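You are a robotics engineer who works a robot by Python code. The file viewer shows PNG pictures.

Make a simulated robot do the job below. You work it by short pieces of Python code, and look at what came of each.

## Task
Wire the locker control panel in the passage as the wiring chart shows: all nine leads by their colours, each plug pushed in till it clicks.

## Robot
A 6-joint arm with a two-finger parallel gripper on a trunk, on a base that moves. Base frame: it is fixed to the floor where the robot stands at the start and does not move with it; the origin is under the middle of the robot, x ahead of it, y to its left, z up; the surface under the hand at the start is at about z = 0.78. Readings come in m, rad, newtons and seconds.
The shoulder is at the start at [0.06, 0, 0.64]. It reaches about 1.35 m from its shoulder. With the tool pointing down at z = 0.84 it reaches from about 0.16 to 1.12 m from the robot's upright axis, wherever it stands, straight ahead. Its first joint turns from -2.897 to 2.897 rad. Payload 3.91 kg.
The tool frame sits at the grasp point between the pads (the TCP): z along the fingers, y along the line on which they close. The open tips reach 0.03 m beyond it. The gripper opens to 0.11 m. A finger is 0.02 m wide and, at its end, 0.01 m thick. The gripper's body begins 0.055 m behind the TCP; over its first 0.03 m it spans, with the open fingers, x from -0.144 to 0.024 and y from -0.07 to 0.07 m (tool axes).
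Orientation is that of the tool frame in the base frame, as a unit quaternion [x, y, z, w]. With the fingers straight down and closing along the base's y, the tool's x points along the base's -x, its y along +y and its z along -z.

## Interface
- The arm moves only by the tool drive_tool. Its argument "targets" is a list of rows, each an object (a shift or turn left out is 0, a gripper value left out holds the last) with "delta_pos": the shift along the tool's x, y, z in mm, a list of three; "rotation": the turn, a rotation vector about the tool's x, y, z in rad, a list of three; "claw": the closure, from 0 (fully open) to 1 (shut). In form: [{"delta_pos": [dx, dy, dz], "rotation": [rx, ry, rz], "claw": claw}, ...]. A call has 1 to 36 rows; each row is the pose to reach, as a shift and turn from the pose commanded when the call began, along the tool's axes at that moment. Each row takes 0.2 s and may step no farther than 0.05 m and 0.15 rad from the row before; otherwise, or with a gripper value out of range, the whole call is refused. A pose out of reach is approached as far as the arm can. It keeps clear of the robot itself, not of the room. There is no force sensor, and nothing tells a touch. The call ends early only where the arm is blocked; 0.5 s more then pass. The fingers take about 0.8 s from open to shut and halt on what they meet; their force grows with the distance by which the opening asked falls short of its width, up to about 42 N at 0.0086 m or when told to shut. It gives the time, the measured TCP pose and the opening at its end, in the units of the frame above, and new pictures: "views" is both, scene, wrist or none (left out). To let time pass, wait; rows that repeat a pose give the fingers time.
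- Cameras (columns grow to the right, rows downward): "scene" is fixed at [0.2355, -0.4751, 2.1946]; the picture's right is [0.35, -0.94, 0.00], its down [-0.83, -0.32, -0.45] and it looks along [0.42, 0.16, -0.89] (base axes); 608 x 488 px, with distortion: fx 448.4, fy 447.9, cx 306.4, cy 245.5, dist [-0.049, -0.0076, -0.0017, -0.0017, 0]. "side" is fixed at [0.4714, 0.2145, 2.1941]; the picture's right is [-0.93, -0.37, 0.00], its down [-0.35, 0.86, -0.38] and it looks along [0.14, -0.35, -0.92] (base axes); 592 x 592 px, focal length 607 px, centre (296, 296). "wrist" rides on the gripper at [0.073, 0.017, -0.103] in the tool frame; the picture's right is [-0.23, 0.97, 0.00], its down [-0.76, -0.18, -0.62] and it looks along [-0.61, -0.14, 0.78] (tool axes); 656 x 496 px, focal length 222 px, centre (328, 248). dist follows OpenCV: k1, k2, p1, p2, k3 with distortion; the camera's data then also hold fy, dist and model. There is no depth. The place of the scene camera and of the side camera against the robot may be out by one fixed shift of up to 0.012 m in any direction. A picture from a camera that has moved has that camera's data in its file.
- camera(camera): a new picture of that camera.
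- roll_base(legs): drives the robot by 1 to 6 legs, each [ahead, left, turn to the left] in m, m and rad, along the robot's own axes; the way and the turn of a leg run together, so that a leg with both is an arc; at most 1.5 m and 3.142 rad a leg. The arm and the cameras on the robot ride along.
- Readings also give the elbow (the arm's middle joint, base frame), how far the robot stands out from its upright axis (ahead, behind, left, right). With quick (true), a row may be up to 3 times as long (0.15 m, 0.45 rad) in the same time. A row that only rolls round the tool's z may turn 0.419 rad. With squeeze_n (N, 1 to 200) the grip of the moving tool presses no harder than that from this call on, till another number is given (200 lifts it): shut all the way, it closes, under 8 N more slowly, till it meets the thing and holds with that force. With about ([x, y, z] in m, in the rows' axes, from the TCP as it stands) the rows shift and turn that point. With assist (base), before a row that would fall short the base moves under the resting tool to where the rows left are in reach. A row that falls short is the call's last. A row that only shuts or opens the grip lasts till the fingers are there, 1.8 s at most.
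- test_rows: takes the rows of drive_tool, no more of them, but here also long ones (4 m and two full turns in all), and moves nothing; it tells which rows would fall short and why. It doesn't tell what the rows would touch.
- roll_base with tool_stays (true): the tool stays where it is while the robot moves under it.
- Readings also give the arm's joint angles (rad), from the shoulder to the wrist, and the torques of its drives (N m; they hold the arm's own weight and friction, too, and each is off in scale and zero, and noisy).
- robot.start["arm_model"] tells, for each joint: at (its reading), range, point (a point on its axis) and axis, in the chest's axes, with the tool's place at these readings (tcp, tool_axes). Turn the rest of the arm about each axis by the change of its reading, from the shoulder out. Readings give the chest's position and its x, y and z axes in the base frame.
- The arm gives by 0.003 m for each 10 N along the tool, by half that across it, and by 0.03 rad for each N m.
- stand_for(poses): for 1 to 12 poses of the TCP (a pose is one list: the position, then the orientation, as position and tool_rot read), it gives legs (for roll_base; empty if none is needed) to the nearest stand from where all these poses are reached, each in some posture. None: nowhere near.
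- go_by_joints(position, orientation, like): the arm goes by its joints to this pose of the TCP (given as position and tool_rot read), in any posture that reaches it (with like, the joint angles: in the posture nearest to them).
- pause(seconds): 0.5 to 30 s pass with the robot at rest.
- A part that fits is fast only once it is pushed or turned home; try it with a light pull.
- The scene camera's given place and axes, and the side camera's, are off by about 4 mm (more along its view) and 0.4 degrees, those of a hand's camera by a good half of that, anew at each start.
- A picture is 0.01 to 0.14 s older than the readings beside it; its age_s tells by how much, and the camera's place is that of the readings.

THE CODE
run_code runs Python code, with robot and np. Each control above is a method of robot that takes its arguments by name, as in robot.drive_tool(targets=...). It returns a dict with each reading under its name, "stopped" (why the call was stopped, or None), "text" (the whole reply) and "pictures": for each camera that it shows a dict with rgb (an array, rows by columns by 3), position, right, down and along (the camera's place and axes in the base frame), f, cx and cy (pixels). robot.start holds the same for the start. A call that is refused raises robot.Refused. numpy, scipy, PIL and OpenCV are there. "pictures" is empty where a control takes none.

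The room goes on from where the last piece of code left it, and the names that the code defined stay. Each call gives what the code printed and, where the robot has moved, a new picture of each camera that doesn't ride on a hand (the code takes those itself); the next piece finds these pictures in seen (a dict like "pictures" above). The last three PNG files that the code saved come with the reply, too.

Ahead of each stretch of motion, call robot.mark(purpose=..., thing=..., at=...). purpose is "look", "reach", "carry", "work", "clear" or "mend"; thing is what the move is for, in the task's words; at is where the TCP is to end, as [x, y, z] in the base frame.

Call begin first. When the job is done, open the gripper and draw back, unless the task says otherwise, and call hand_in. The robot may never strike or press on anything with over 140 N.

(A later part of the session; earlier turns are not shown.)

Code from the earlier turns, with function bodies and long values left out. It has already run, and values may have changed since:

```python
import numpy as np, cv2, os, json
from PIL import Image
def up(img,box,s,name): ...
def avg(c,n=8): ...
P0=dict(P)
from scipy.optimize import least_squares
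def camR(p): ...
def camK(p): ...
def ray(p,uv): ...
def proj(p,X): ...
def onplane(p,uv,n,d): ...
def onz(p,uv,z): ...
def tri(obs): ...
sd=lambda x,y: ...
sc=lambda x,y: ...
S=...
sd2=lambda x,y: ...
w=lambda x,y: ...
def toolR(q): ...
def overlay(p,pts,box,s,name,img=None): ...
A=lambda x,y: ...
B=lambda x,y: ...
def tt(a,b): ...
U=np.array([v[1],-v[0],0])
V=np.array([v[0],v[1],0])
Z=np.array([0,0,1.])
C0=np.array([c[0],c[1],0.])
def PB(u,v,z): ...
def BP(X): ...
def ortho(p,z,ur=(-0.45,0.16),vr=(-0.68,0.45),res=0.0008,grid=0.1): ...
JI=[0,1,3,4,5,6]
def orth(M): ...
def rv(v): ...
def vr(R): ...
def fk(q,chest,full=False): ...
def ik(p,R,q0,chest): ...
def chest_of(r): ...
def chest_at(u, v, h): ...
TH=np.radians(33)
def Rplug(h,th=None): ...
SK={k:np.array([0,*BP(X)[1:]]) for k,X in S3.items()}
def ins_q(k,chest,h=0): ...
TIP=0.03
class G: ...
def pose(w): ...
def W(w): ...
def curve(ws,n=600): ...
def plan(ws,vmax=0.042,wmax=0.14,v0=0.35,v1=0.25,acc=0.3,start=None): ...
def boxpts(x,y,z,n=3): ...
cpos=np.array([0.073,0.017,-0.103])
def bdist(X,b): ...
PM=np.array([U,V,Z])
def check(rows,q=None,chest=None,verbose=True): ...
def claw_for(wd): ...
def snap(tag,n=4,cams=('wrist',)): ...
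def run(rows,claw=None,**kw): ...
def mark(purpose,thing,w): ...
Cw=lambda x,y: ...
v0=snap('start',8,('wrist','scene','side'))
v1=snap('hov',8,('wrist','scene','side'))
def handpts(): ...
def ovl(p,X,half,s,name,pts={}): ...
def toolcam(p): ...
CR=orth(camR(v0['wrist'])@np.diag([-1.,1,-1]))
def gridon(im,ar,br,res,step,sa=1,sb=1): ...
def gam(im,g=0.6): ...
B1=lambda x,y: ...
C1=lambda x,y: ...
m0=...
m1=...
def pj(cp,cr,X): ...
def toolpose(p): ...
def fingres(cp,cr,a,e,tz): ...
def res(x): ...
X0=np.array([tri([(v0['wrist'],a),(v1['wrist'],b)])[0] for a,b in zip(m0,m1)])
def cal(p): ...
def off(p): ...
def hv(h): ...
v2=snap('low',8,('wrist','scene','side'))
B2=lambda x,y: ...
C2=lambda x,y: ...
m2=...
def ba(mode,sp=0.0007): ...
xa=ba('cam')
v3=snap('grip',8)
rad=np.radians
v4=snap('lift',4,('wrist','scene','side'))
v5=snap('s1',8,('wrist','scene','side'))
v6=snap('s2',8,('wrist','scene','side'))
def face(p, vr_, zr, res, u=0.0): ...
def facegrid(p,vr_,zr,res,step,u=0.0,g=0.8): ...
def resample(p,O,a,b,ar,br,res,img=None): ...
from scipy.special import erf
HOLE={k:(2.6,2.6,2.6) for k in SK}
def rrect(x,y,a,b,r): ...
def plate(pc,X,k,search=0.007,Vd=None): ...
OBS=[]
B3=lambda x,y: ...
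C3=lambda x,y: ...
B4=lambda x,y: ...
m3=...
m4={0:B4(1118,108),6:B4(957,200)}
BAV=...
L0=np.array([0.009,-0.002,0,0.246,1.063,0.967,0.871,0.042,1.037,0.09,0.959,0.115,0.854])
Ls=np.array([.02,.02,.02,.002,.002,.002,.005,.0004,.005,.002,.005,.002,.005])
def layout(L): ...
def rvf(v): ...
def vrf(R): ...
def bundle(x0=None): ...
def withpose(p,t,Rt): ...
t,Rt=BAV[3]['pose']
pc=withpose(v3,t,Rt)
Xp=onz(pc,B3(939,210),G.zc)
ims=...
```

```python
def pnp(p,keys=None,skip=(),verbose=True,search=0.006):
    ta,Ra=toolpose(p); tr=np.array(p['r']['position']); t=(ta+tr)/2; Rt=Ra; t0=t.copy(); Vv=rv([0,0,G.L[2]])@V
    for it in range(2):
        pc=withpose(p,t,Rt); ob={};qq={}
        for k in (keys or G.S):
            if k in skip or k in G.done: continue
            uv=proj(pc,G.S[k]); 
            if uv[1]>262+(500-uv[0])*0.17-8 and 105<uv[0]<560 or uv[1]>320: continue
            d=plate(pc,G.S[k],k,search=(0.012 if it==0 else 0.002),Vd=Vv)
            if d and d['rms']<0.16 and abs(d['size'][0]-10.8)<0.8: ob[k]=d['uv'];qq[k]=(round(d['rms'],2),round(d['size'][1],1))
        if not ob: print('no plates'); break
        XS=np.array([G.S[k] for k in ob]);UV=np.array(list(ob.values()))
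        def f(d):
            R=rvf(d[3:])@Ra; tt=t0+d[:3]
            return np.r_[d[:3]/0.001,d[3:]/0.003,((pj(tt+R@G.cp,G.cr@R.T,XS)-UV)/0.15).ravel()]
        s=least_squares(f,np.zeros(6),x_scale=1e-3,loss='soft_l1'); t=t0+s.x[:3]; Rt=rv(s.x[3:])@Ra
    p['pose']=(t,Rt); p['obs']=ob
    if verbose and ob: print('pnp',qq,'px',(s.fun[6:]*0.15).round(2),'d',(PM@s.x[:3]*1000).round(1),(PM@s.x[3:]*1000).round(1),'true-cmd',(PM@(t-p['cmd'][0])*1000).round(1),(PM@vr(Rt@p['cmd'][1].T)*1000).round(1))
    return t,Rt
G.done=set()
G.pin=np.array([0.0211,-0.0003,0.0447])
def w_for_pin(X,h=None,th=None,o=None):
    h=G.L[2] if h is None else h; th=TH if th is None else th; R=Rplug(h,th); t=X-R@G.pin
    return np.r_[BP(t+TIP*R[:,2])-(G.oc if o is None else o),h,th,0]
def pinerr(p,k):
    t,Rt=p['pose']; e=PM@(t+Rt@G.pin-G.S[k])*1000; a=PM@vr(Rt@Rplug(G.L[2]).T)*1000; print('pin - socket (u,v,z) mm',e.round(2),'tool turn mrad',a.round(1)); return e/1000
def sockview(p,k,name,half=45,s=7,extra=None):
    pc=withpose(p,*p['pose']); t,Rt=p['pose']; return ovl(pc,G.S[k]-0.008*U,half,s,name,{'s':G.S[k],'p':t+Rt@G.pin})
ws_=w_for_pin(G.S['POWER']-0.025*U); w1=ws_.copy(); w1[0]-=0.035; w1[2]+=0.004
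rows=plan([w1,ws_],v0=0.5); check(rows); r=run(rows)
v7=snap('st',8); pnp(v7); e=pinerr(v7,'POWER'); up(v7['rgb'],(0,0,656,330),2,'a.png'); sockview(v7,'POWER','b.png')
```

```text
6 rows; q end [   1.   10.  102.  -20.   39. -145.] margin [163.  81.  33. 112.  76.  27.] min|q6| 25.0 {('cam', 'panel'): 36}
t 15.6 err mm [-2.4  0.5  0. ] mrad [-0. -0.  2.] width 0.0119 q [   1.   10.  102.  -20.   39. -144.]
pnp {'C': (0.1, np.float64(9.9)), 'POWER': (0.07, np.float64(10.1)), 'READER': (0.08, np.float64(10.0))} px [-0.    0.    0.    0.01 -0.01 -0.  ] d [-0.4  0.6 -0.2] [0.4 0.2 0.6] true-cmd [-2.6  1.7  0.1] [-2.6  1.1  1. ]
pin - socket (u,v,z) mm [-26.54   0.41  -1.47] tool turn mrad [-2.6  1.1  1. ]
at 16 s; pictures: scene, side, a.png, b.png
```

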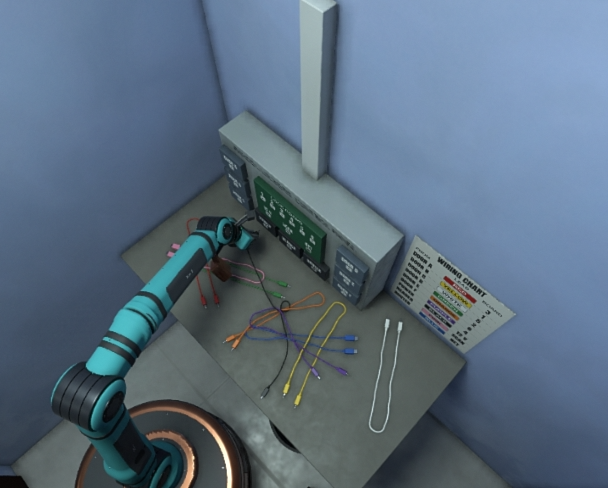

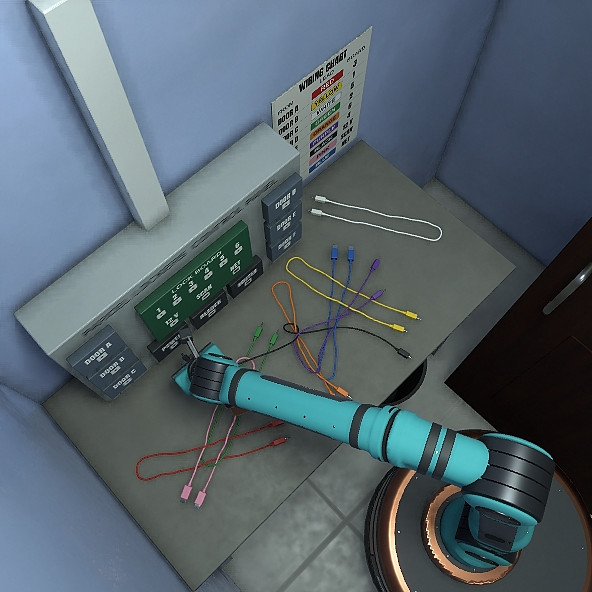

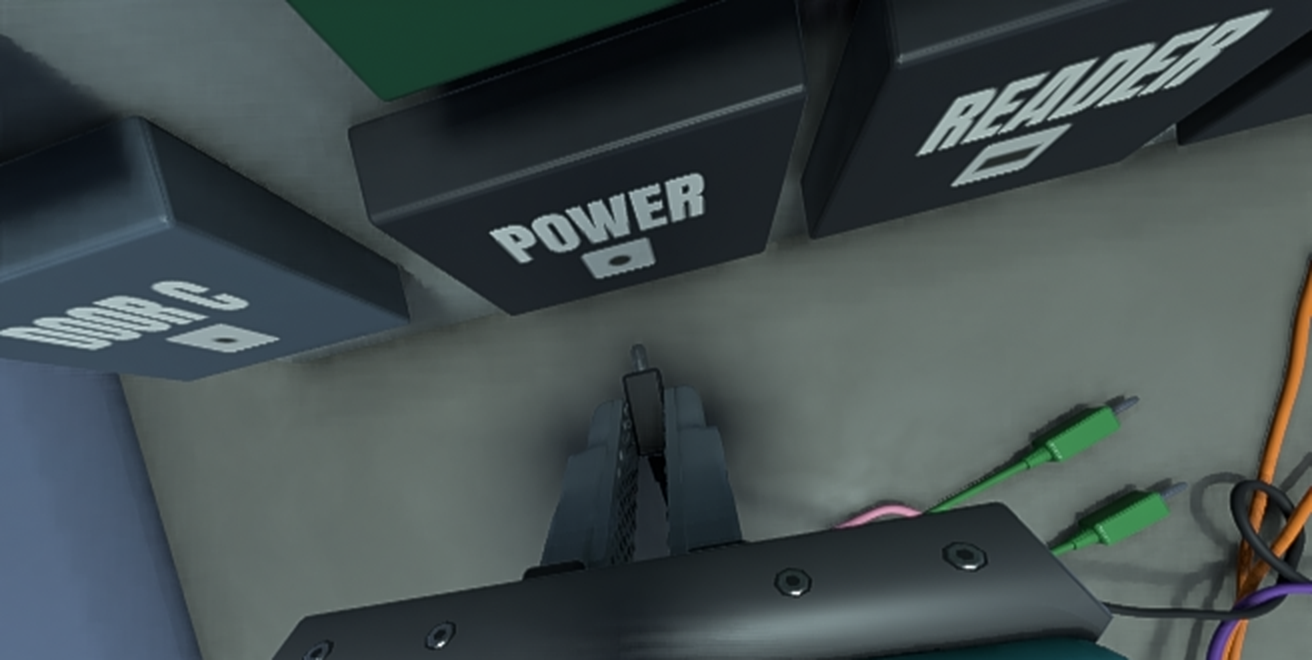

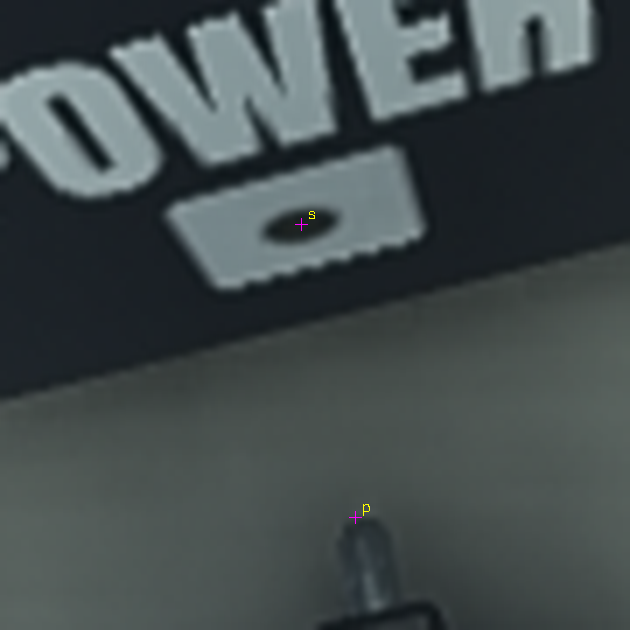

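```python
def pin_from(p,uv,dz):
    # pin end in the tool frame: on the picture's ray, dz above the finger ends' middle (plug level)
    n=Rplug(0).T@Z; pc=dict(p); pc['position']=G.cp; pc['right'],pc['down'],pc['along']=G.cr
    return onplane(pc,uv,n,n@[0,0,TIP]+dz)
BAV.append(dict(p=v7,f={},s=v7['obs'])); xx,cov=bundle(G.x); v7['pose']=BAV[-1]['pose']
t,Rt=BAV[3]['pose']; G.dz=G.zc-BP(t+TIP*Rt[:,2])[2]; print('dz',G.dz)
G.pin=pin_from(v7,(318.5,171.7),G.dz); print(G.pin); e=pinerr(v7,'POWER')
mark('work','push black plug into POWER',np.r_[G.w[:3]+[0.037,0,0],G.w[3:]])
w=G.w.copy(); w[:3]+=np.array([-0.003,0,0])-e
rows=plan([w],vmax=0.015); check(rows); r=run(rows)
v8=snap('mouth',8); pnp(v8); e=pinerr(v8,'POWER'); sockview(v8,'POWER','b.png',40,10); print(r['joint torques'])
```

```text
cost 44.7 215 cam [-2.49  1.24  1.18 -0.05 -3.97  3.    9.57  0.83 30.01] [0.38 0.23 0.56 1.47 1.84 1.18] zc 0.787 0.0011 oc [-1.3   1.26  1.37]
L [   7.8   -2.8    0.5  245.7 1062.6  967.3  872.1   42.2 1036.7   90.3  959.3  115.3  854.9] [0.7 0.4 1.7 0.7 0.8 0.7 0.8 0.3 0.6 0.3 0.6 0.3 0.8]
start true-cmd [-0.1  0.8  1. ] [-0.2 -0.1 -0.5] true-cam [ 0.  -0.3 -0.6] [-0.2 -0.1 -0.5] true-read [-0.1  0.8  1. ] px 0
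hov true-cmd [-1.7  1.6  1.6] [ 1.2  1.3 -2.2] true-cam [-0.2  1.9 -0.6] [ 0.6 -0.3 -0.3] true-read [-0.5 -0.  -0. ] px 0
low true-cmd [-1.8  0.7  1.5] [-2.3  0.7  0.8] true-cam [-0.6 -0.5 -0.4] [-0.1  0.5  0.5] true-read [0.6 0.4 0.9] px 0
grip true-cmd [-2.2  0.8  1.2] [ 1.8 -0.7  0.7] true-cam [ 0.  -0.2 -0.6] [-1.8  2.2 -0.3] true-read [ 0.6 -0.6  0.7] px 0
lift true-cmd [-0.7  1.5  2.9] [ 3.1  0.1 -5.2] true-cam [ 0.5 -0.2 -1.9] [-2.6 -2.4  1.7] true-read [ 0.6 -0.4  0.8] px 0.08
s1 true-cmd [-1.5  1.6  1.5] [-1.9  0.2  4.4] true-cam [-0.3 -0.1 -0.3] [-0.6 -0.3  0.8] true-read [-0.4  0.4  1.4] px 0.07
s2 true-cmd [2.3 2.5 1.2] [-0.3  2.  -1.8] true-cam [-0.3 -0.  -0.4] [-0.1 -3.2 -1.9] true-read [-0.2 -0.7  0.1] px 0.05
st true-cmd [-2.3  1.4  0.2] [-1.7  0.6  0.7] true-cam [-0.2 -0.3 -0.3] [ 1.3 -0.3  0.3] true-read [0.1 0.9 0.2] px 0.03
dz -0.0009709388418617237
[0.0211 0.0002 0.0449]
pin - socket (u,v,z) mm [-26.5   -0.11  -1.45] tool turn mrad [-1.7  0.6  1.8]
4 rows; q end [   2.   12.   99.  -19.   39. -146.] margin [162.  95.  46. 144.  76.  26.] min|q6| 39.0 {('cam', 'panel'): 12}
t 17.1 err mm [-2.4  0.2 -0.4] mrad [-1. -1. -1.] width 0.0119 q [   2.   12.  100.  -19.   39. -146.]
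pnp {'C': (0.12, np.float64(9.9)), 'POWER': (0.12, np.float64(10.2)), 'READER': (0.11, np.float64(10.2))} px [ 0.   -0.   -0.02 -0.02  0.01  0.01] d [1.5 0.6 0.6] [-0.5 -0.4 -1. ] true-cmd [-1.5  0.3  0.8] [-1.6  1.5  0.2]
pin - socket (u,v,z) mm [-2.19 -1.19  0.55] tool turn mrad [-1.6  1.5  1.2]
[-1.19, -39.34, -1.55, -23.84, -0.12, -0.35, -0.01]
at 17 s; pictures: scene, side, b.png
```

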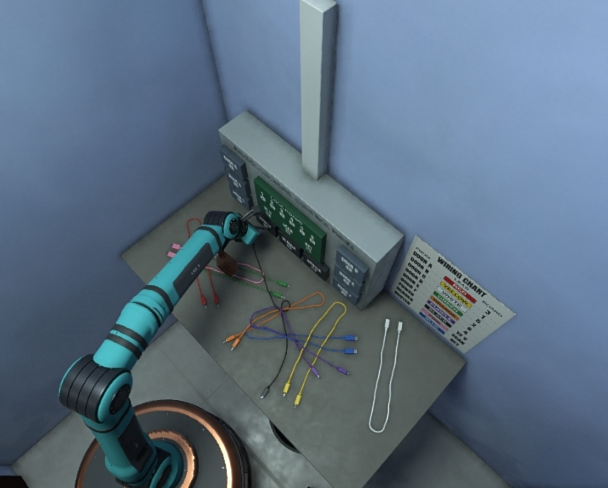

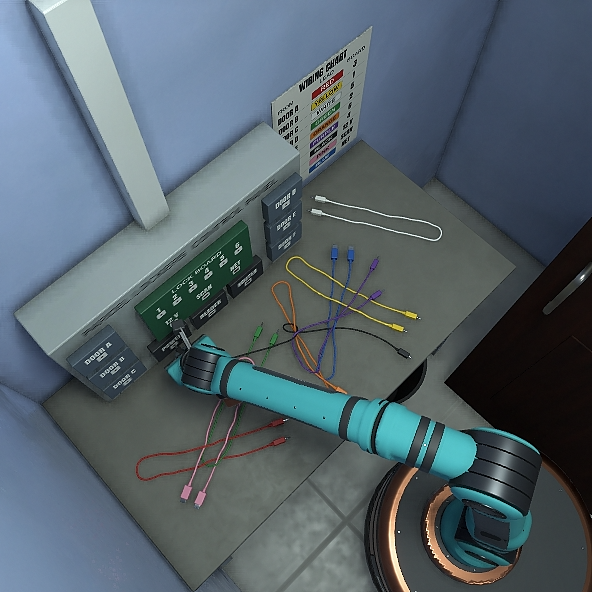

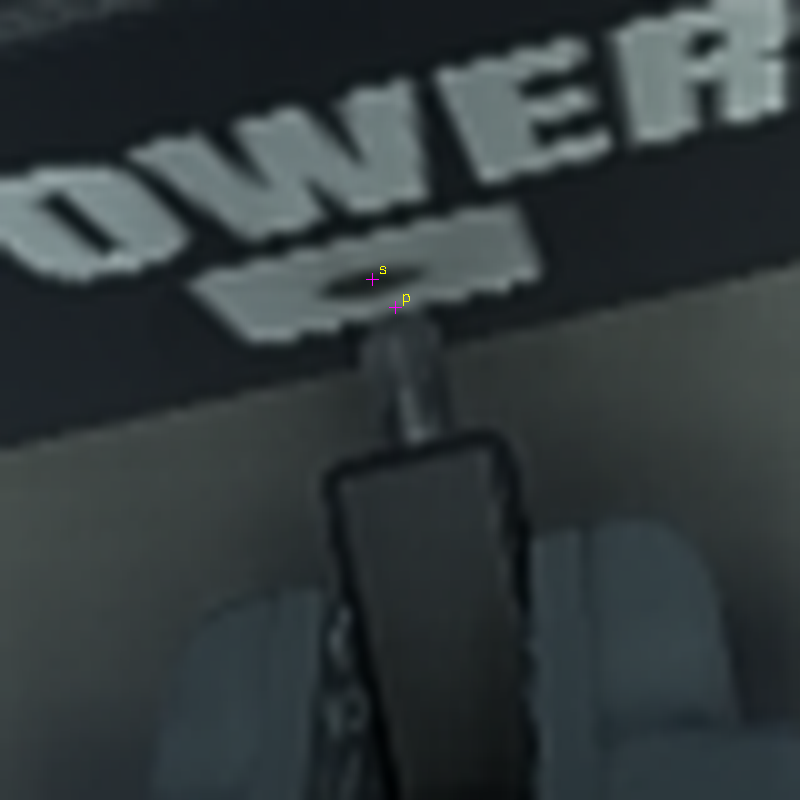

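```python
w0=G.w.copy(); w0[1]+=0.0010; w0[2]-=0.0004
rows=[w0+np.r_[d,0,0,0,0,0] for d in (0.0005,0.002,0.004,0.0062)]
r=run(rows)
v9=snap('in4',8); pnp(v9,skip=('POWER',)); e=pinerr(v9,'POWER'); sockview(v9,'POWER','b.png',40,10); print(r['joint torques'])
```

```text
t 18.2 err mm [-3.6  0.2  1.6] mrad [-4.  3. -1.] width 0.0119 q [   2.   12.   99.  -19.   40. -146.]
pnp {'C': (0.12, np.float64(9.9)), 'READER': (0.11, np.float64(10.1))} px [ 0.01 -0.01 -0.01 -0.01] d [ 1.3 -0.3 -0.9] [-0.5  0.1 -0.1] true-cmd [-2.6  0.1  1.6] [-1.   5.  -0.3]
pin - socket (u,v,z) mm [ 2.74 -0.35  0.8 ] tool turn mrad [-1.   5.   0.7]
[0.19, -36.37, -1.5, -23.58, -0.29, -0.99, 0.01]
at 18 s; pictures: scene, side, b.png
```

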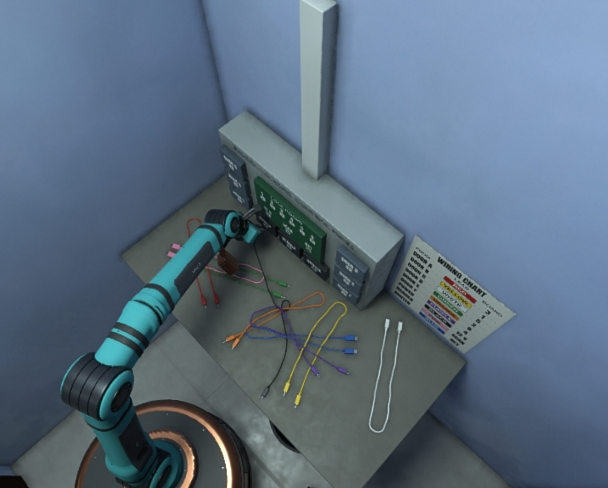

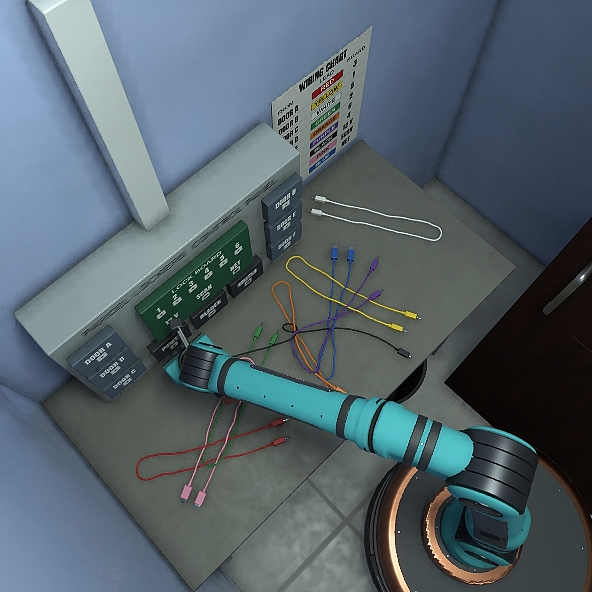

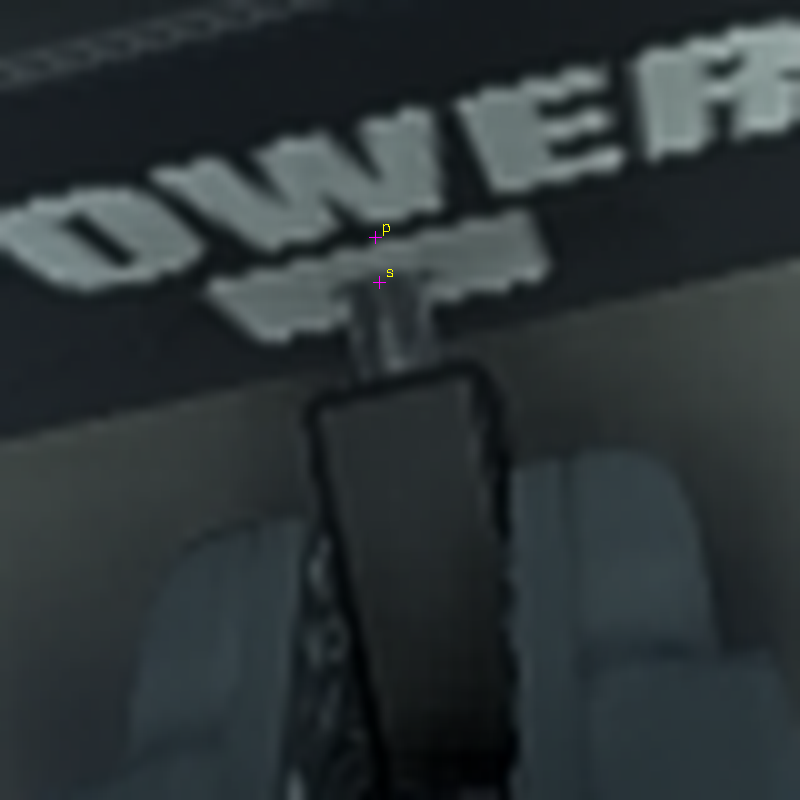

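```python
w0=G.w.copy(); w0[2]+=0.0006; w0[1]+=0.0002
rows=[w0+np.r_[d,0,0,0,0,0] for d in (0.002,0.0045,0.007,0.009,0.0105)]
r=run(rows)
v10=snap('home',8); pnp(v10,skip=('POWER',)); e=pinerr(v10,'POWER'); sockview(v10,'POWER','b.png',40,10); print(r['joint torques']); up(v10['rgb'],(0,0,656,330),2,'a.png')
```

```text
t 19.4 err mm [-6.8  1.6  0.6] mrad [-7. 11. -4.] width 0.0119 q [   2.   13.   98.  -19.   41. -147.]
pnp {'C': (0.15, np.float64(10.0)), 'READER': (0.13, np.float64(10.3))} px [ 0.   -0.   -0.   -0.01] d [ 1.2 -0.6 -0.1] [-0.6 -0.2  0.5] true-cmd [-6.1  0.6  1.7] [-7.4 14.3 -4.4]
pin - socket (u,v,z) mm [ 9.55 -0.01  1.1 ] tool turn mrad [-7.4 14.3 -3.3]
[-0.87, -36.29, -1.03, -30.57, -0.49, -3.84, -0.18]
at 19 s; pictures: scene, side, b.png, a.png
```

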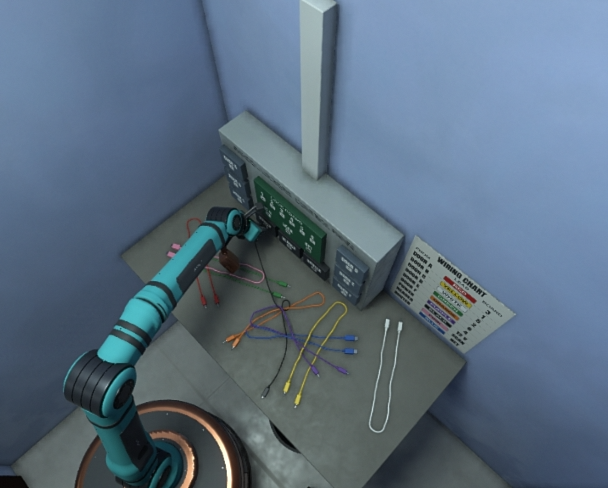

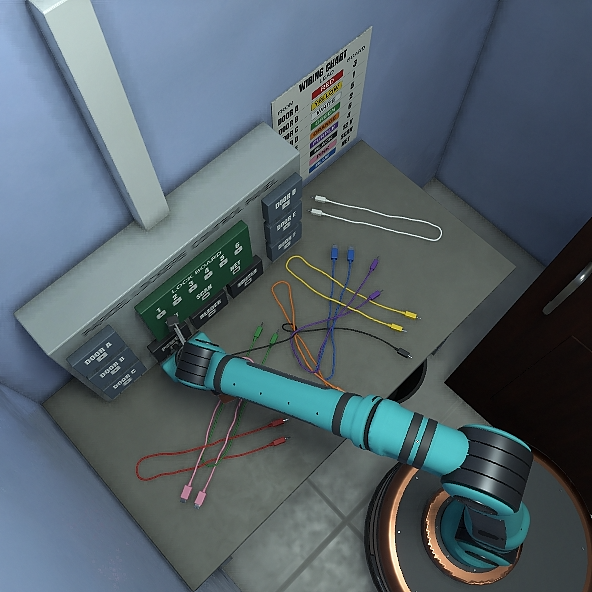

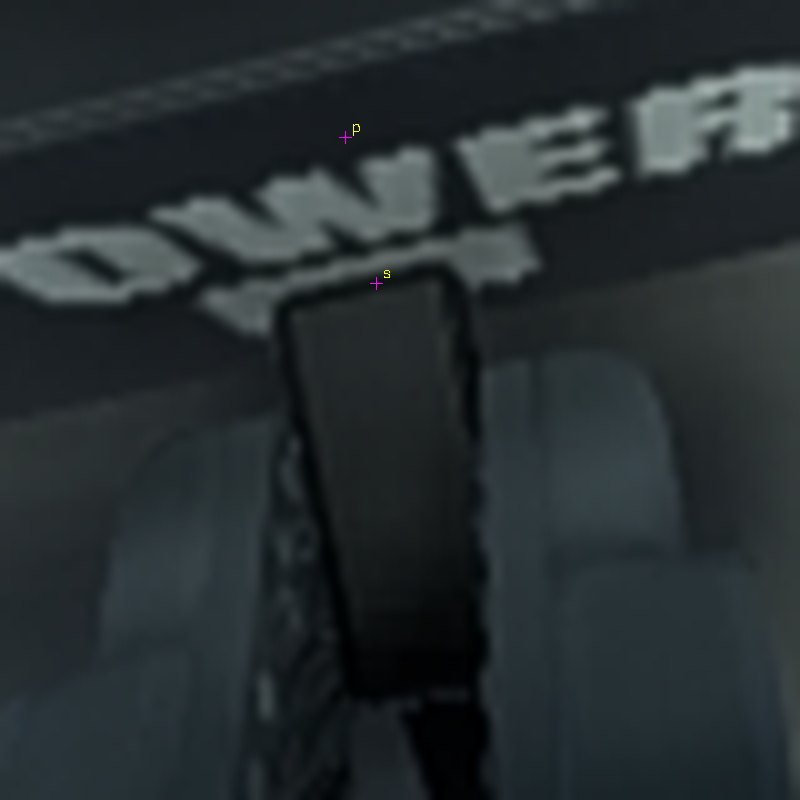

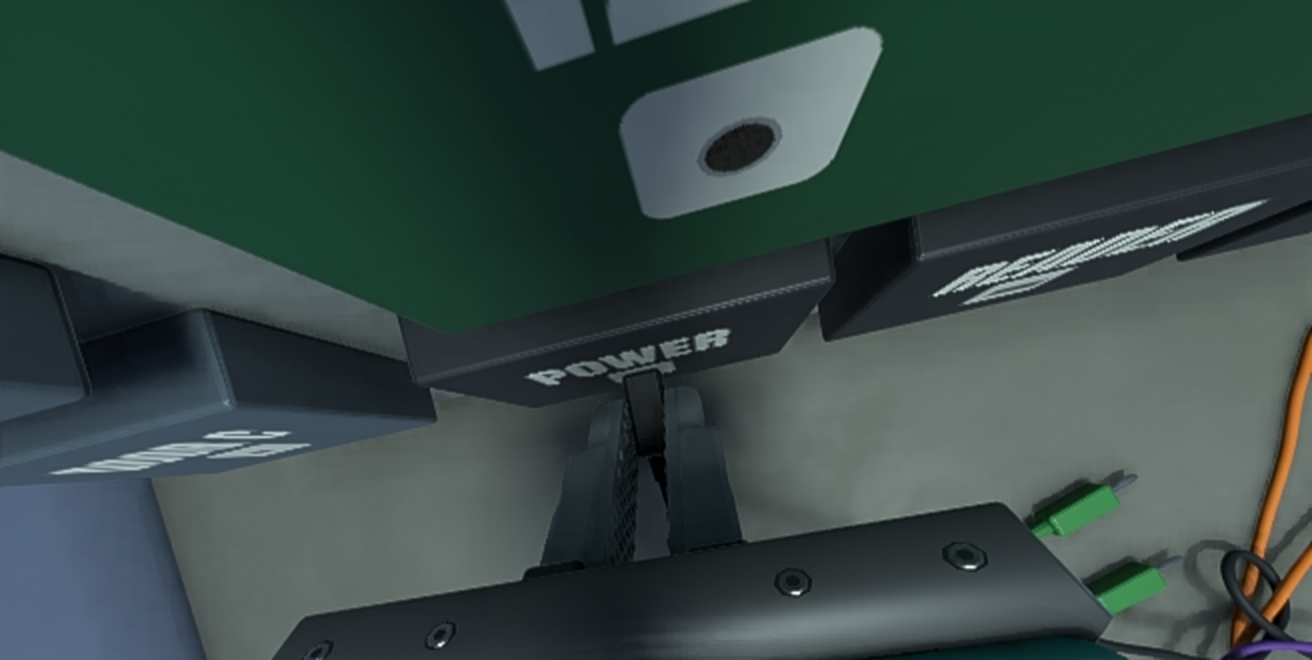

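```python
def plugtop(p,dz,name=None,ar=(-0.014,0.014),br=(-0.032,0.02),res=0.00005,g=0.5,line=None):
    # the held plug seen in a level plane dz above the finger ends' middle; rows: minus forward
    pc=dict(p); pc['position']=G.cp; pc['right'],pc['down'],pc['along']=G.cr; Rl=Rplug(0).T
    O=np.array([0,0,TIP])+dz*(Rl@Z)
    im=resample(pc,O,-Rl@V,-Rl@U,ar,br,res).astype(float); im=np.clip(im/np.percentile(im,99.5),0,1)**g*255
    im=gridon(im.astype(np.uint8),ar,br,res,0.005,1,-1)
    if line is not None:
        t,Rt=p['pose']; s=((G.S[line]-(t+Rt@O))@U)/((Rt@Rl@U)@U); y=int(round((-s-br[0])/res-.5)); cv2.line(im,(0,y),(130,y),(255,0,0),1); cv2.line(im,(im.shape[1]-130,y),(im.shape[1],y),(255,0,0),1); print('face at',round(s*1000,2))
    if name: Image.fromarray(im).save(name)
    return im
Image.fromarray(np.hstack([plugtop(v6['wrist'],G.dz+0.005),plugtop(v10,G.dz+0.005,line='POWER')])).save('a.png')
def wrench(r,r0):
    q=np.array(r['joint angles'])[JI]; p,R,pts,axs=fk(q,chest_of(r),True); tip=p+TIP*R[:,2]
    J=np.cross(axs,tip-pts); dt=(np.array(r['joint torques'])-np.array(r0['joint torques']))[JI]
    wgt=np.array([1/0.8,1/1.5,1/1.0,1/0.2,1/0.2,0]); Fo=np.linalg.lstsq(J*wgt[:,None],-dt*wgt,rcond=None)[0]; return (PM@Fo).round(1)
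print(wrench(v9['r'],v8['r']),wrench(v10['r'],v8['r']))
```

```text
face at 16.18
[-5.3 -0.3  2.7] [-16.2  -5.5  -0.9]
at 19 s; pictures: a.png
```

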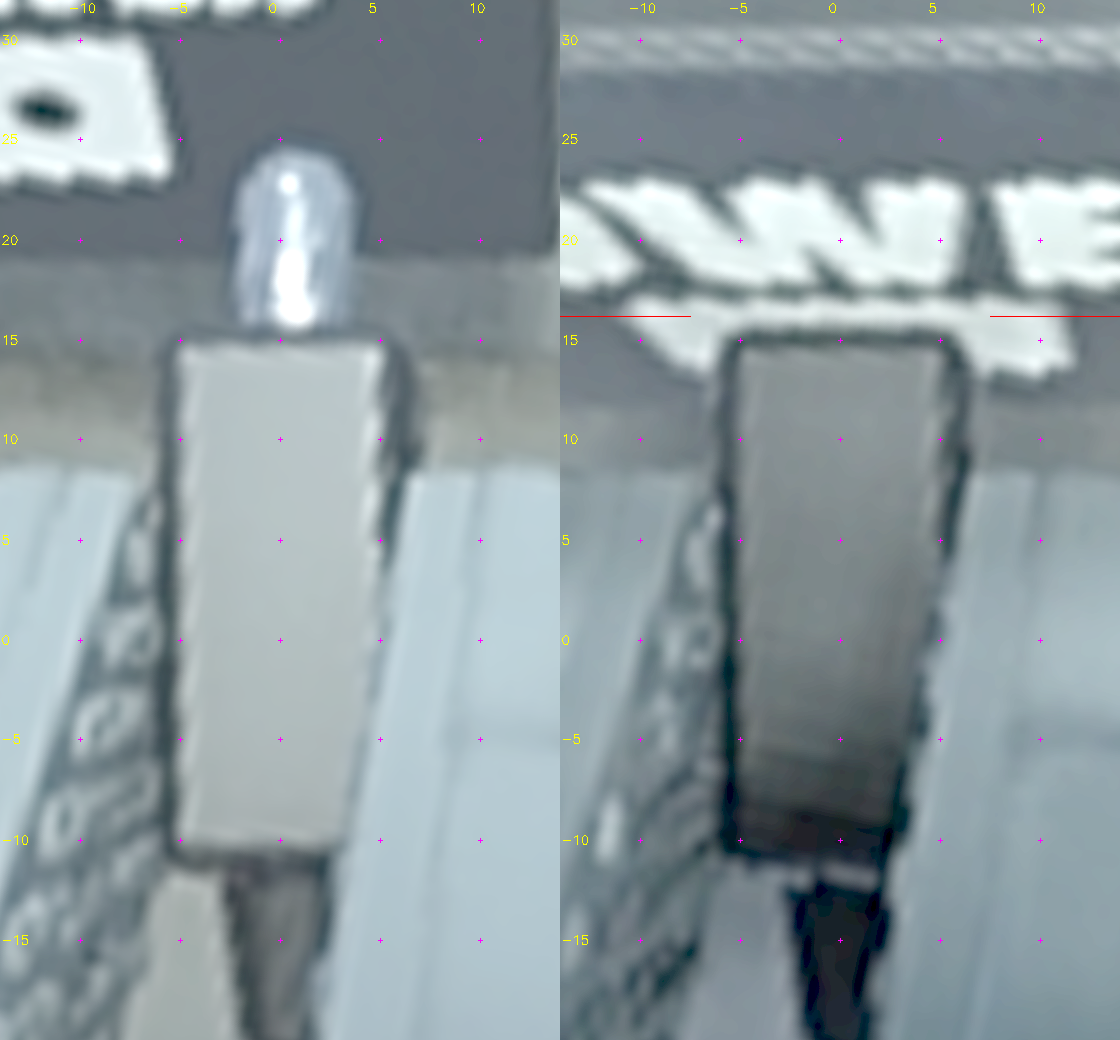

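```python
w0=G.w.copy()
r=run([w0+np.r_[0.0018,0,0,0,0,0]])
v11=snap('press',6); pnp(v11,skip=('POWER',)); e=pinerr(v11,'POWER'); print(wrench(r,v8['r']))
r=run([w0+np.r_[d,0,0,0,0,0] for d in (-0.002,-0.0054)])
v12=snap('pull',6); pnp(v12,skip=('POWER',)); e=pinerr(v12,'POWER'); print(wrench(r,v8['r']))
Image.fromarray(np.hstack([plugtop(v11,G.dz+0.005,line='POWER'),plugtop(v12,G.dz+0.005,line='POWER')])).save('a.png')
```

```text
t 19.8 err mm [-8.5  1.6  0.7] mrad [-7. 14. -6.] width 0.0119 q [   2.   13.   98.  -19.   41. -147.]
pnp {'C': (0.15, np.float64(10.0)), 'READER': (0.13, np.float64(10.3))} px [-0.   -0.01  0.   -0.  ] d [ 0.8 -0.1  0.3] [ 0.  -0.2 -0.4] true-cmd [-7.8  0.6  1.8] [-7.9 16.6 -4.9]
pin - socket (u,v,z) mm [ 9.55 -0.04  1.09] tool turn mrad [-7.9 16.6 -3.9]
[-20.8  -6.    0.5]
t 20.5 err mm [-1.7  1.6  0.2] mrad [-5.  1. -4.] width 0.0119 q [   2.   13.   98.  -19.   40. -146.]
pnp {'C': (0.15, np.float64(9.9)), 'READER': (0.12, np.float64(10.2))} px [ 0.   -0.   -0.   -0.01] d [ 0.9  0.  -0.1] [-0.2 -0.1  0.4] true-cmd [-1.   0.6  1.1] [-7.1  1.2 -5. ]
pin - socket (u,v,z) mm [9.56 0.02 1.08] tool turn mrad [-7.1  1.2 -3.9]
[-0.9 -3.9  2.3]
face at 16.16
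face at 16.23
at 21 s; pictures: scene, side, a.png
```

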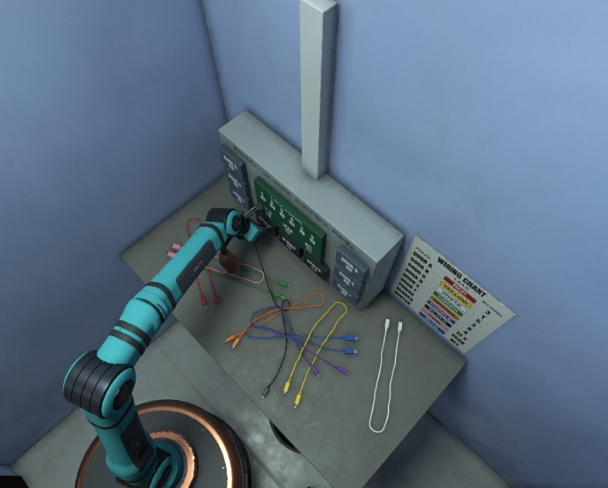

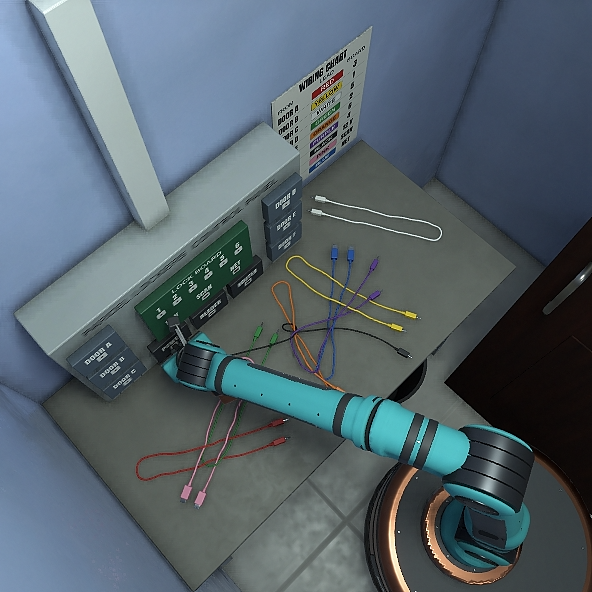

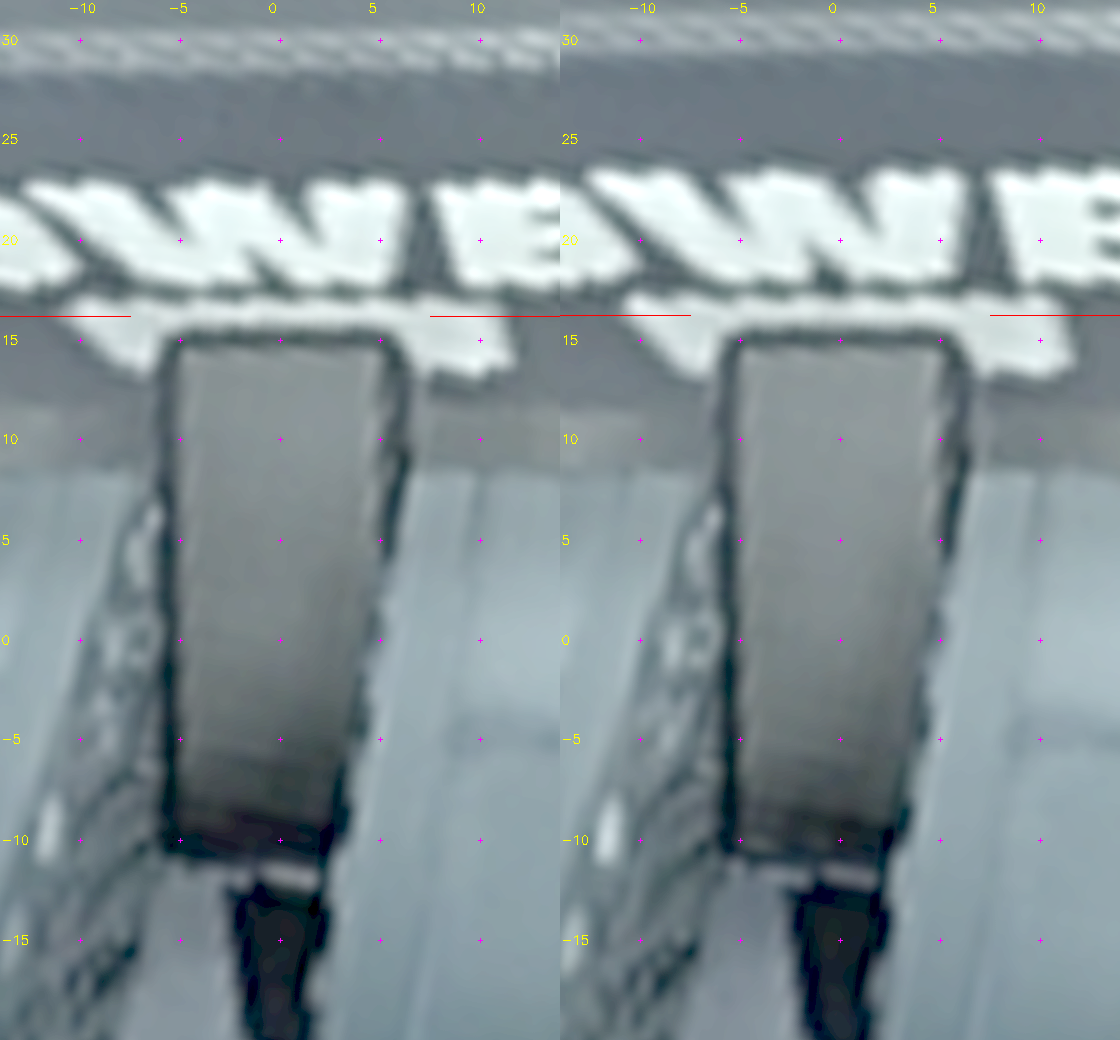

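```python
r=run([G.w+np.r_[-0.0015,0,0,0,0,0]])
v13=snap('pull',6); pnp(v13,skip=('POWER',)); e=pinerr(v13,'POWER'); print(wrench(r,v8['r']))
# fixed cameras against the wrist-made model
FX=G.x[26:26+33].reshape(-1,3)
extra={'side':[(FX[0],sd2(1209,598)),(FX[1],sd2(1175,654)),(FX[2],sd2(1130,733)),(FX[3],sd2(1086,785)),(FX[4],sd2(944,926)),(FX[5],sd2(880,961))],
'scene':[(FX[0],A(517,1026)),(FX[1],A(417,975)),(FX[2],A(290,888))]}
FIX={}
for cam,i,fn in (('side',0,sd),('scene',1,sc)):
    XS=np.array([G.S[k] for k in S]+[a for a,b in extra[cam]]); UV=np.array([fn(*S[k][i]) for k in S]+[b for a,b in extra[cam]])
    def mk(d,p=P0[cam]):
        q={k:p[k] for k in p if k!='rgb'}; q['position']=p['position']+d[:3]; q['right'],q['down'],q['along']=orth(camR(p))@rv(d[3:]).T; return q
    s=least_squares(lambda d:np.r_[d[:3]/0.01,d[3:]/0.007,((proj(mk(d),XS)-UV)/0.4).ravel()],np.zeros(6),x_scale=1e-3,loss='soft_l1'); FIX[cam]=mk(s.x); print(cam,s.x*1000,np.sqrt(np.mean(s.fun[6:]**2))*0.4)
def fixed(cam,n=3):
    p=snap('f',n,(cam,)); G.views.pop(); q=dict(FIX[cam]); q['rgb']=p['rgb']; return q
def top(name='a.png',cam='side',ur=(-0.44,0.13),vr=(-0.66,0.44),res=0.0008,step=0.05,z=0.787,g=0.8,p=None):
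    p=fixed(cam) if p is None else p
    im=gridon(gam(resample(p,C0+z*Z,-V,-U,(-vr[1],-vr[0]),(-ur[1],-ur[0]),res),g),(-vr[1],-vr[0]),(-ur[1],-ur[0]),res,step,-1,-1)
    if name: Image.fromarray(im).save(name)
    return im
top('a.png'); top('b.png',ur=(-0.44,-0.10),vr=(-0.42,-0.02),res=0.00035,step=0.02);
```

```text
t 21.0 err mm [-0.4  0.5 -0.1] mrad [-4. -6. -4.] width 0.0119 q [   2.   13.   98.  -20.   39. -146.]
pnp {'C': (0.15, np.float64(9.9)), 'READER': (0.12, np.float64(10.1))} px [ 0.   -0.01 -0.   -0.01] d [ 1.  -0.3 -0.2] [-0.4 -0.1 -0. ] true-cmd [0.4 0.2 0.8] [-4.2 -2.1 -4. ]
pin - socket (u,v,z) mm [ 9.6  -0.29  0.88] tool turn mrad [-4.2 -2.1 -2.9]
[ 4.5 -1.9  2. ]
side [-0.3501 -4.8798 -1.1734 -0.4534 -4.0326  1.759 ] 0.3888702922427292
scene [ 4.9427 -7.3626  1.6111  3.1741  2.6418 -5.0719] 0.41672788843009445
at 21 s; pictures: scene, side, a.png, b.png
```

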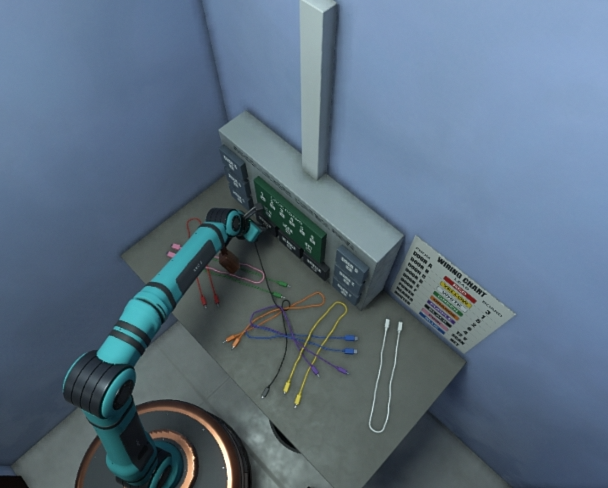

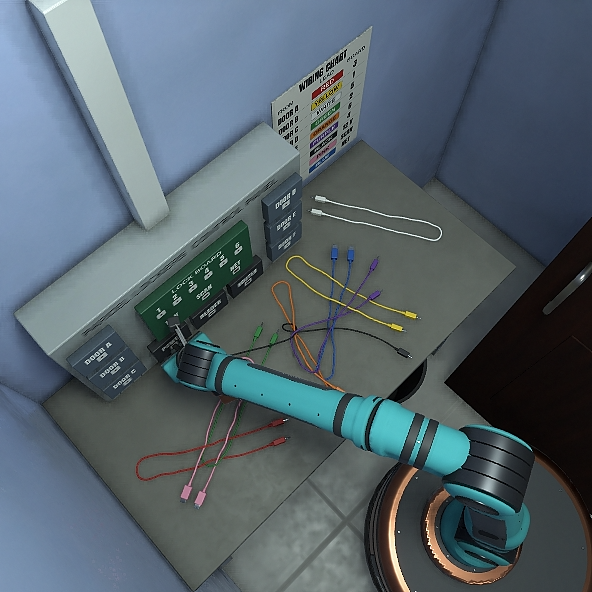

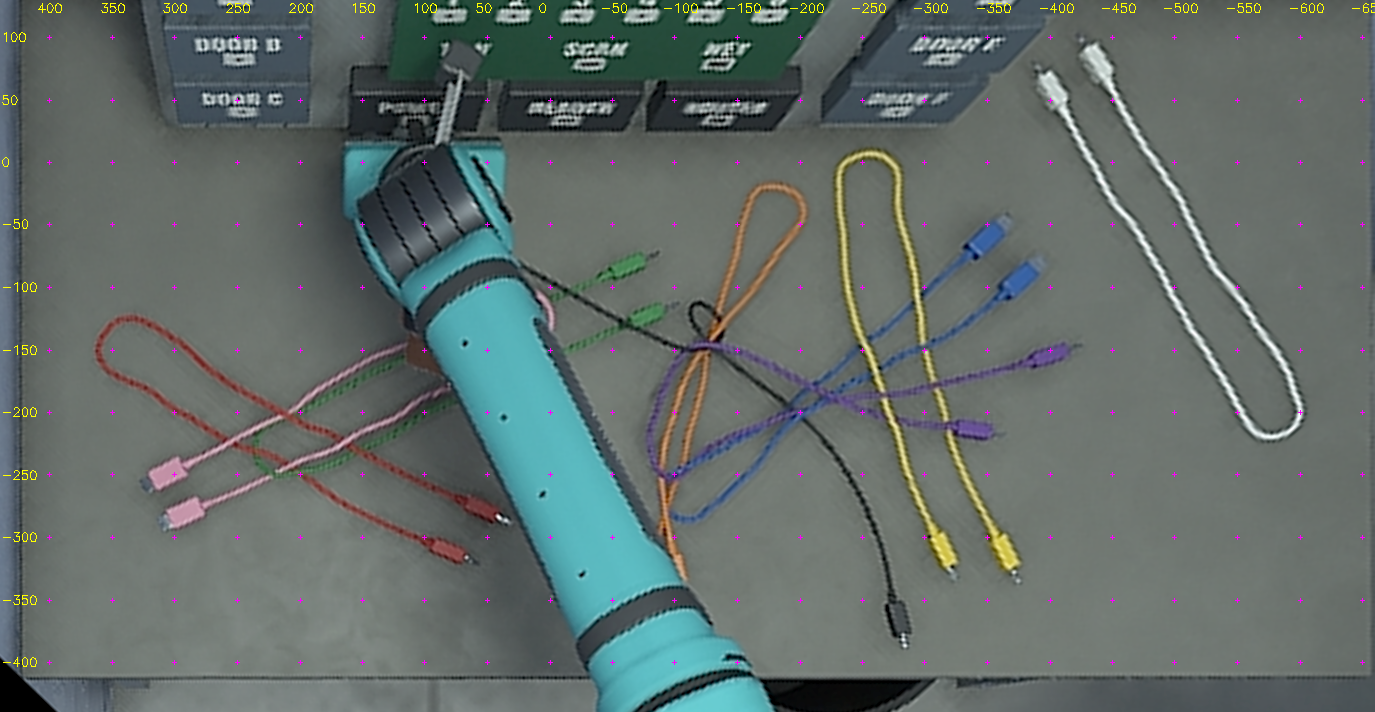

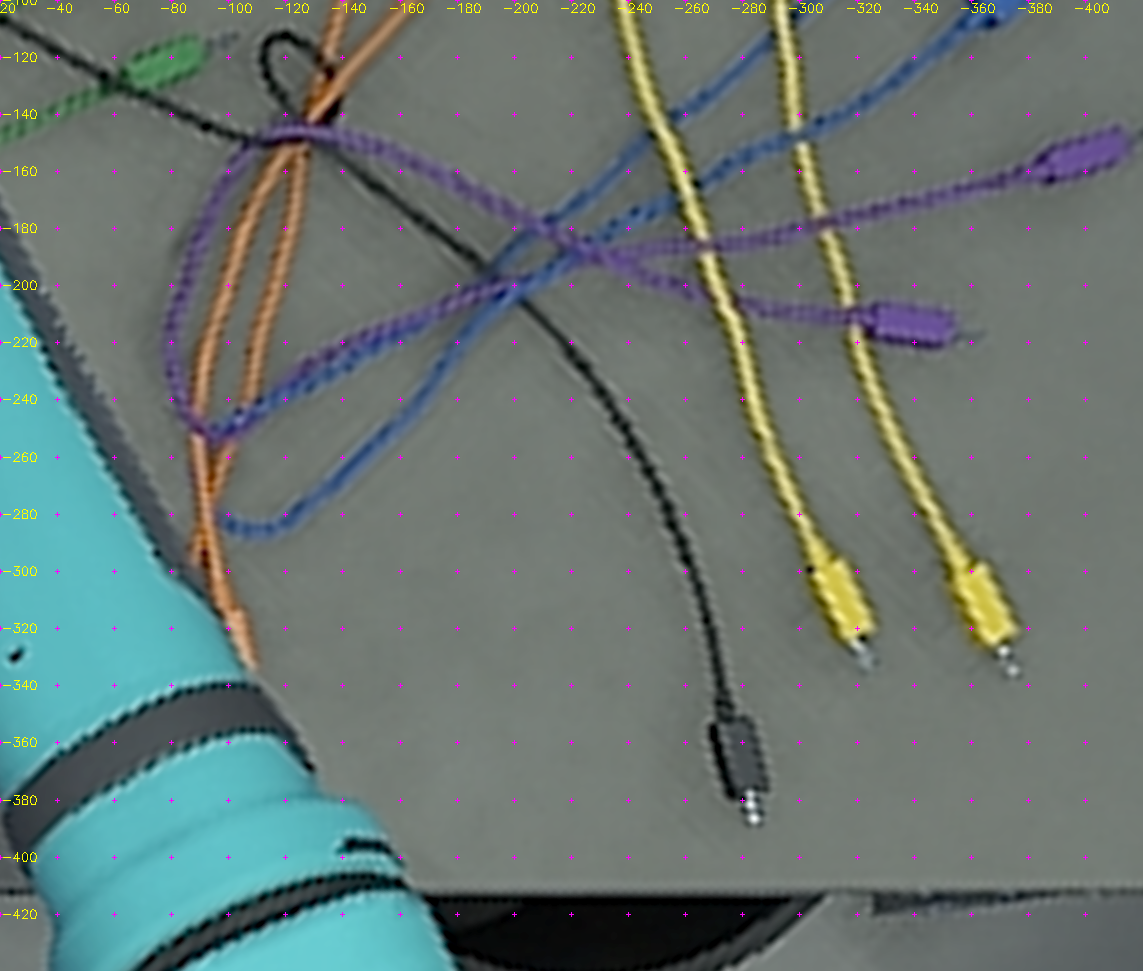

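```python
G.done.add('POWER'); G.zc12=0.7860; G.ztab=0.7800
def fuse(p):
    ta,Ra=toolpose(p); tr=np.array(p['r']['position']); Rr=toolR(p['r']['tool_rot']); tc=p['cmd'][0]+PM.T@G.oc; Rc=p['cmd'][1]
    t=0.3*ta+0.3*tr+0.4*tc; Rt=rv(0.35*vr(Ra@Rc.T)+0.25*vr(Rr@Rc.T))@Rc; p['pose']=(t,Rt); return t,Rt
def hoverview(p,ztop,name='h.png',ar=(-0.03,0.03),br=(-0.036,0.034),res=0.0001,g=0.7):
    t,Rt=fuse(p); h=p['w'][3]; f=PM.T@hv(h); rt=np.cross(f,Z); O=t+TIP*Rt[:,2]; O[2]=ztop; G.hv=(O,f,rt,h)
    im=resample(withpose(p,t,Rt),O,rt,-f,ar,br,res).astype(float); im=np.clip(im/np.percentile(im,99.7),0,1)**g*255
    im=gridon(im.astype(np.uint8),ar,br,res,0.005,1,-1)
    if name: Image.fromarray(im).save(name)
    return im
def leave(nxt,via,thing,open_w=0.024,next_w=0.028,back=0.05):
    w=G.w.copy(); w1=w.copy(); w1[0]-=back*0.75; w1[2]+=back*0.66
    rows=plan([w1]+list(via)+[nxt]); check(rows); return rows
def go_leave(rows,thing_old,thing,open_w=0.024,next_w=0.028,split=3):
    mark('clear',thing_old,rows[split-1])
    # the marks take no time, but each stretch is its own call
    run(np.vstack([[G.w],rows[:split]]),claw=claw_for(open_w))
    g=rows[-1].copy(); g[2]=0.786; mark('reach',thing,g)
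    return run(rows[split:],claw=claw_for(next_w))
hov=[-0.366,-0.279,0.812,rad(-167),TH]
rows=leave(hov,[[-0.17,0.02,0.94,rad(-30),TH],[-0.31,-0.2,0.92,rad(-150),TH],[-0.366,-0.279,0.86,rad(-167),TH]],'')
print(rows[:6].round(3))
```

```text
26 rows; q end [ 34.   1. 118. -12.  92. -20.] margin [130.  83.  29. 130.  15.  26.] min|q6| 40.0 {('cam', 'panel'): 13}
[[-0.02   0.112  0.865 -0.004  0.576  0.   ]
 [-0.041  0.106  0.88  -0.038  0.576  0.   ]
 [-0.073  0.09   0.898 -0.127  0.576  0.   ]
 [-0.106  0.068  0.914 -0.253  0.576  0.   ]
 [-0.132  0.046  0.923 -0.39   0.576  0.   ]
 [-0.151  0.028  0.928 -0.528  0.576  0.   ]]
at 21 s; pictures: none, as the robot has not moved
```

```python
def clear(thing,open_w=0.024,du=-0.028,dz=0.028):
    w1=G.w.copy(); w1[0]+=du; w1[2]+=dz; rows=plan([w1],v0=0.3,v1=0.8); mark('clear',thing,w1)
    return run(np.vstack([[G.w],rows]),claw=claw_for(open_w))
def reach(thing,via,hov,open_w=0.028,go=True,v0=0.6):
    rows=plan(list(via)+[hov],v0=v0); qs,marg,cl=check(rows)
    if not go: return rows
    assert marg.min()>0.01 and min(cl.values())>0.004
    g=W(hov).copy(); g[2]=0.786; mark('reach',thing,g); run(rows,claw=claw_for(open_w))
    G.vh=snap('hover',6); return G.vh
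clear('black lead, plug in POWER')
vh=reach('black lead, second plug',[[-0.17,0.02,0.94,rad(-30),TH],[-0.31,-0.2,0.92,rad(-150),TH],[-0.366,-0.279,0.86,rad(-167),TH]],hov)
hoverview(vh,0.792);
```

```text
t 22.7 err mm [-2.1  1.9 -1.4] mrad [ 2. -1. -4.] width 0.0236 q [   1.   10.   99.  -19.   42. -146.]
24 rows; q end [ 34.   1. 118. -12.  92. -20.] margin [130.  83.  29. 130.  15.  32.] min|q6| 44.0 {}
t 28.4 err mm [-2.2  4.6  0.7] mrad [-2.  2.  1.] width 0.0277 q [ 34.   0. 118. -12.  92. -20.]
at 28 s; pictures: scene, side, h.png
```

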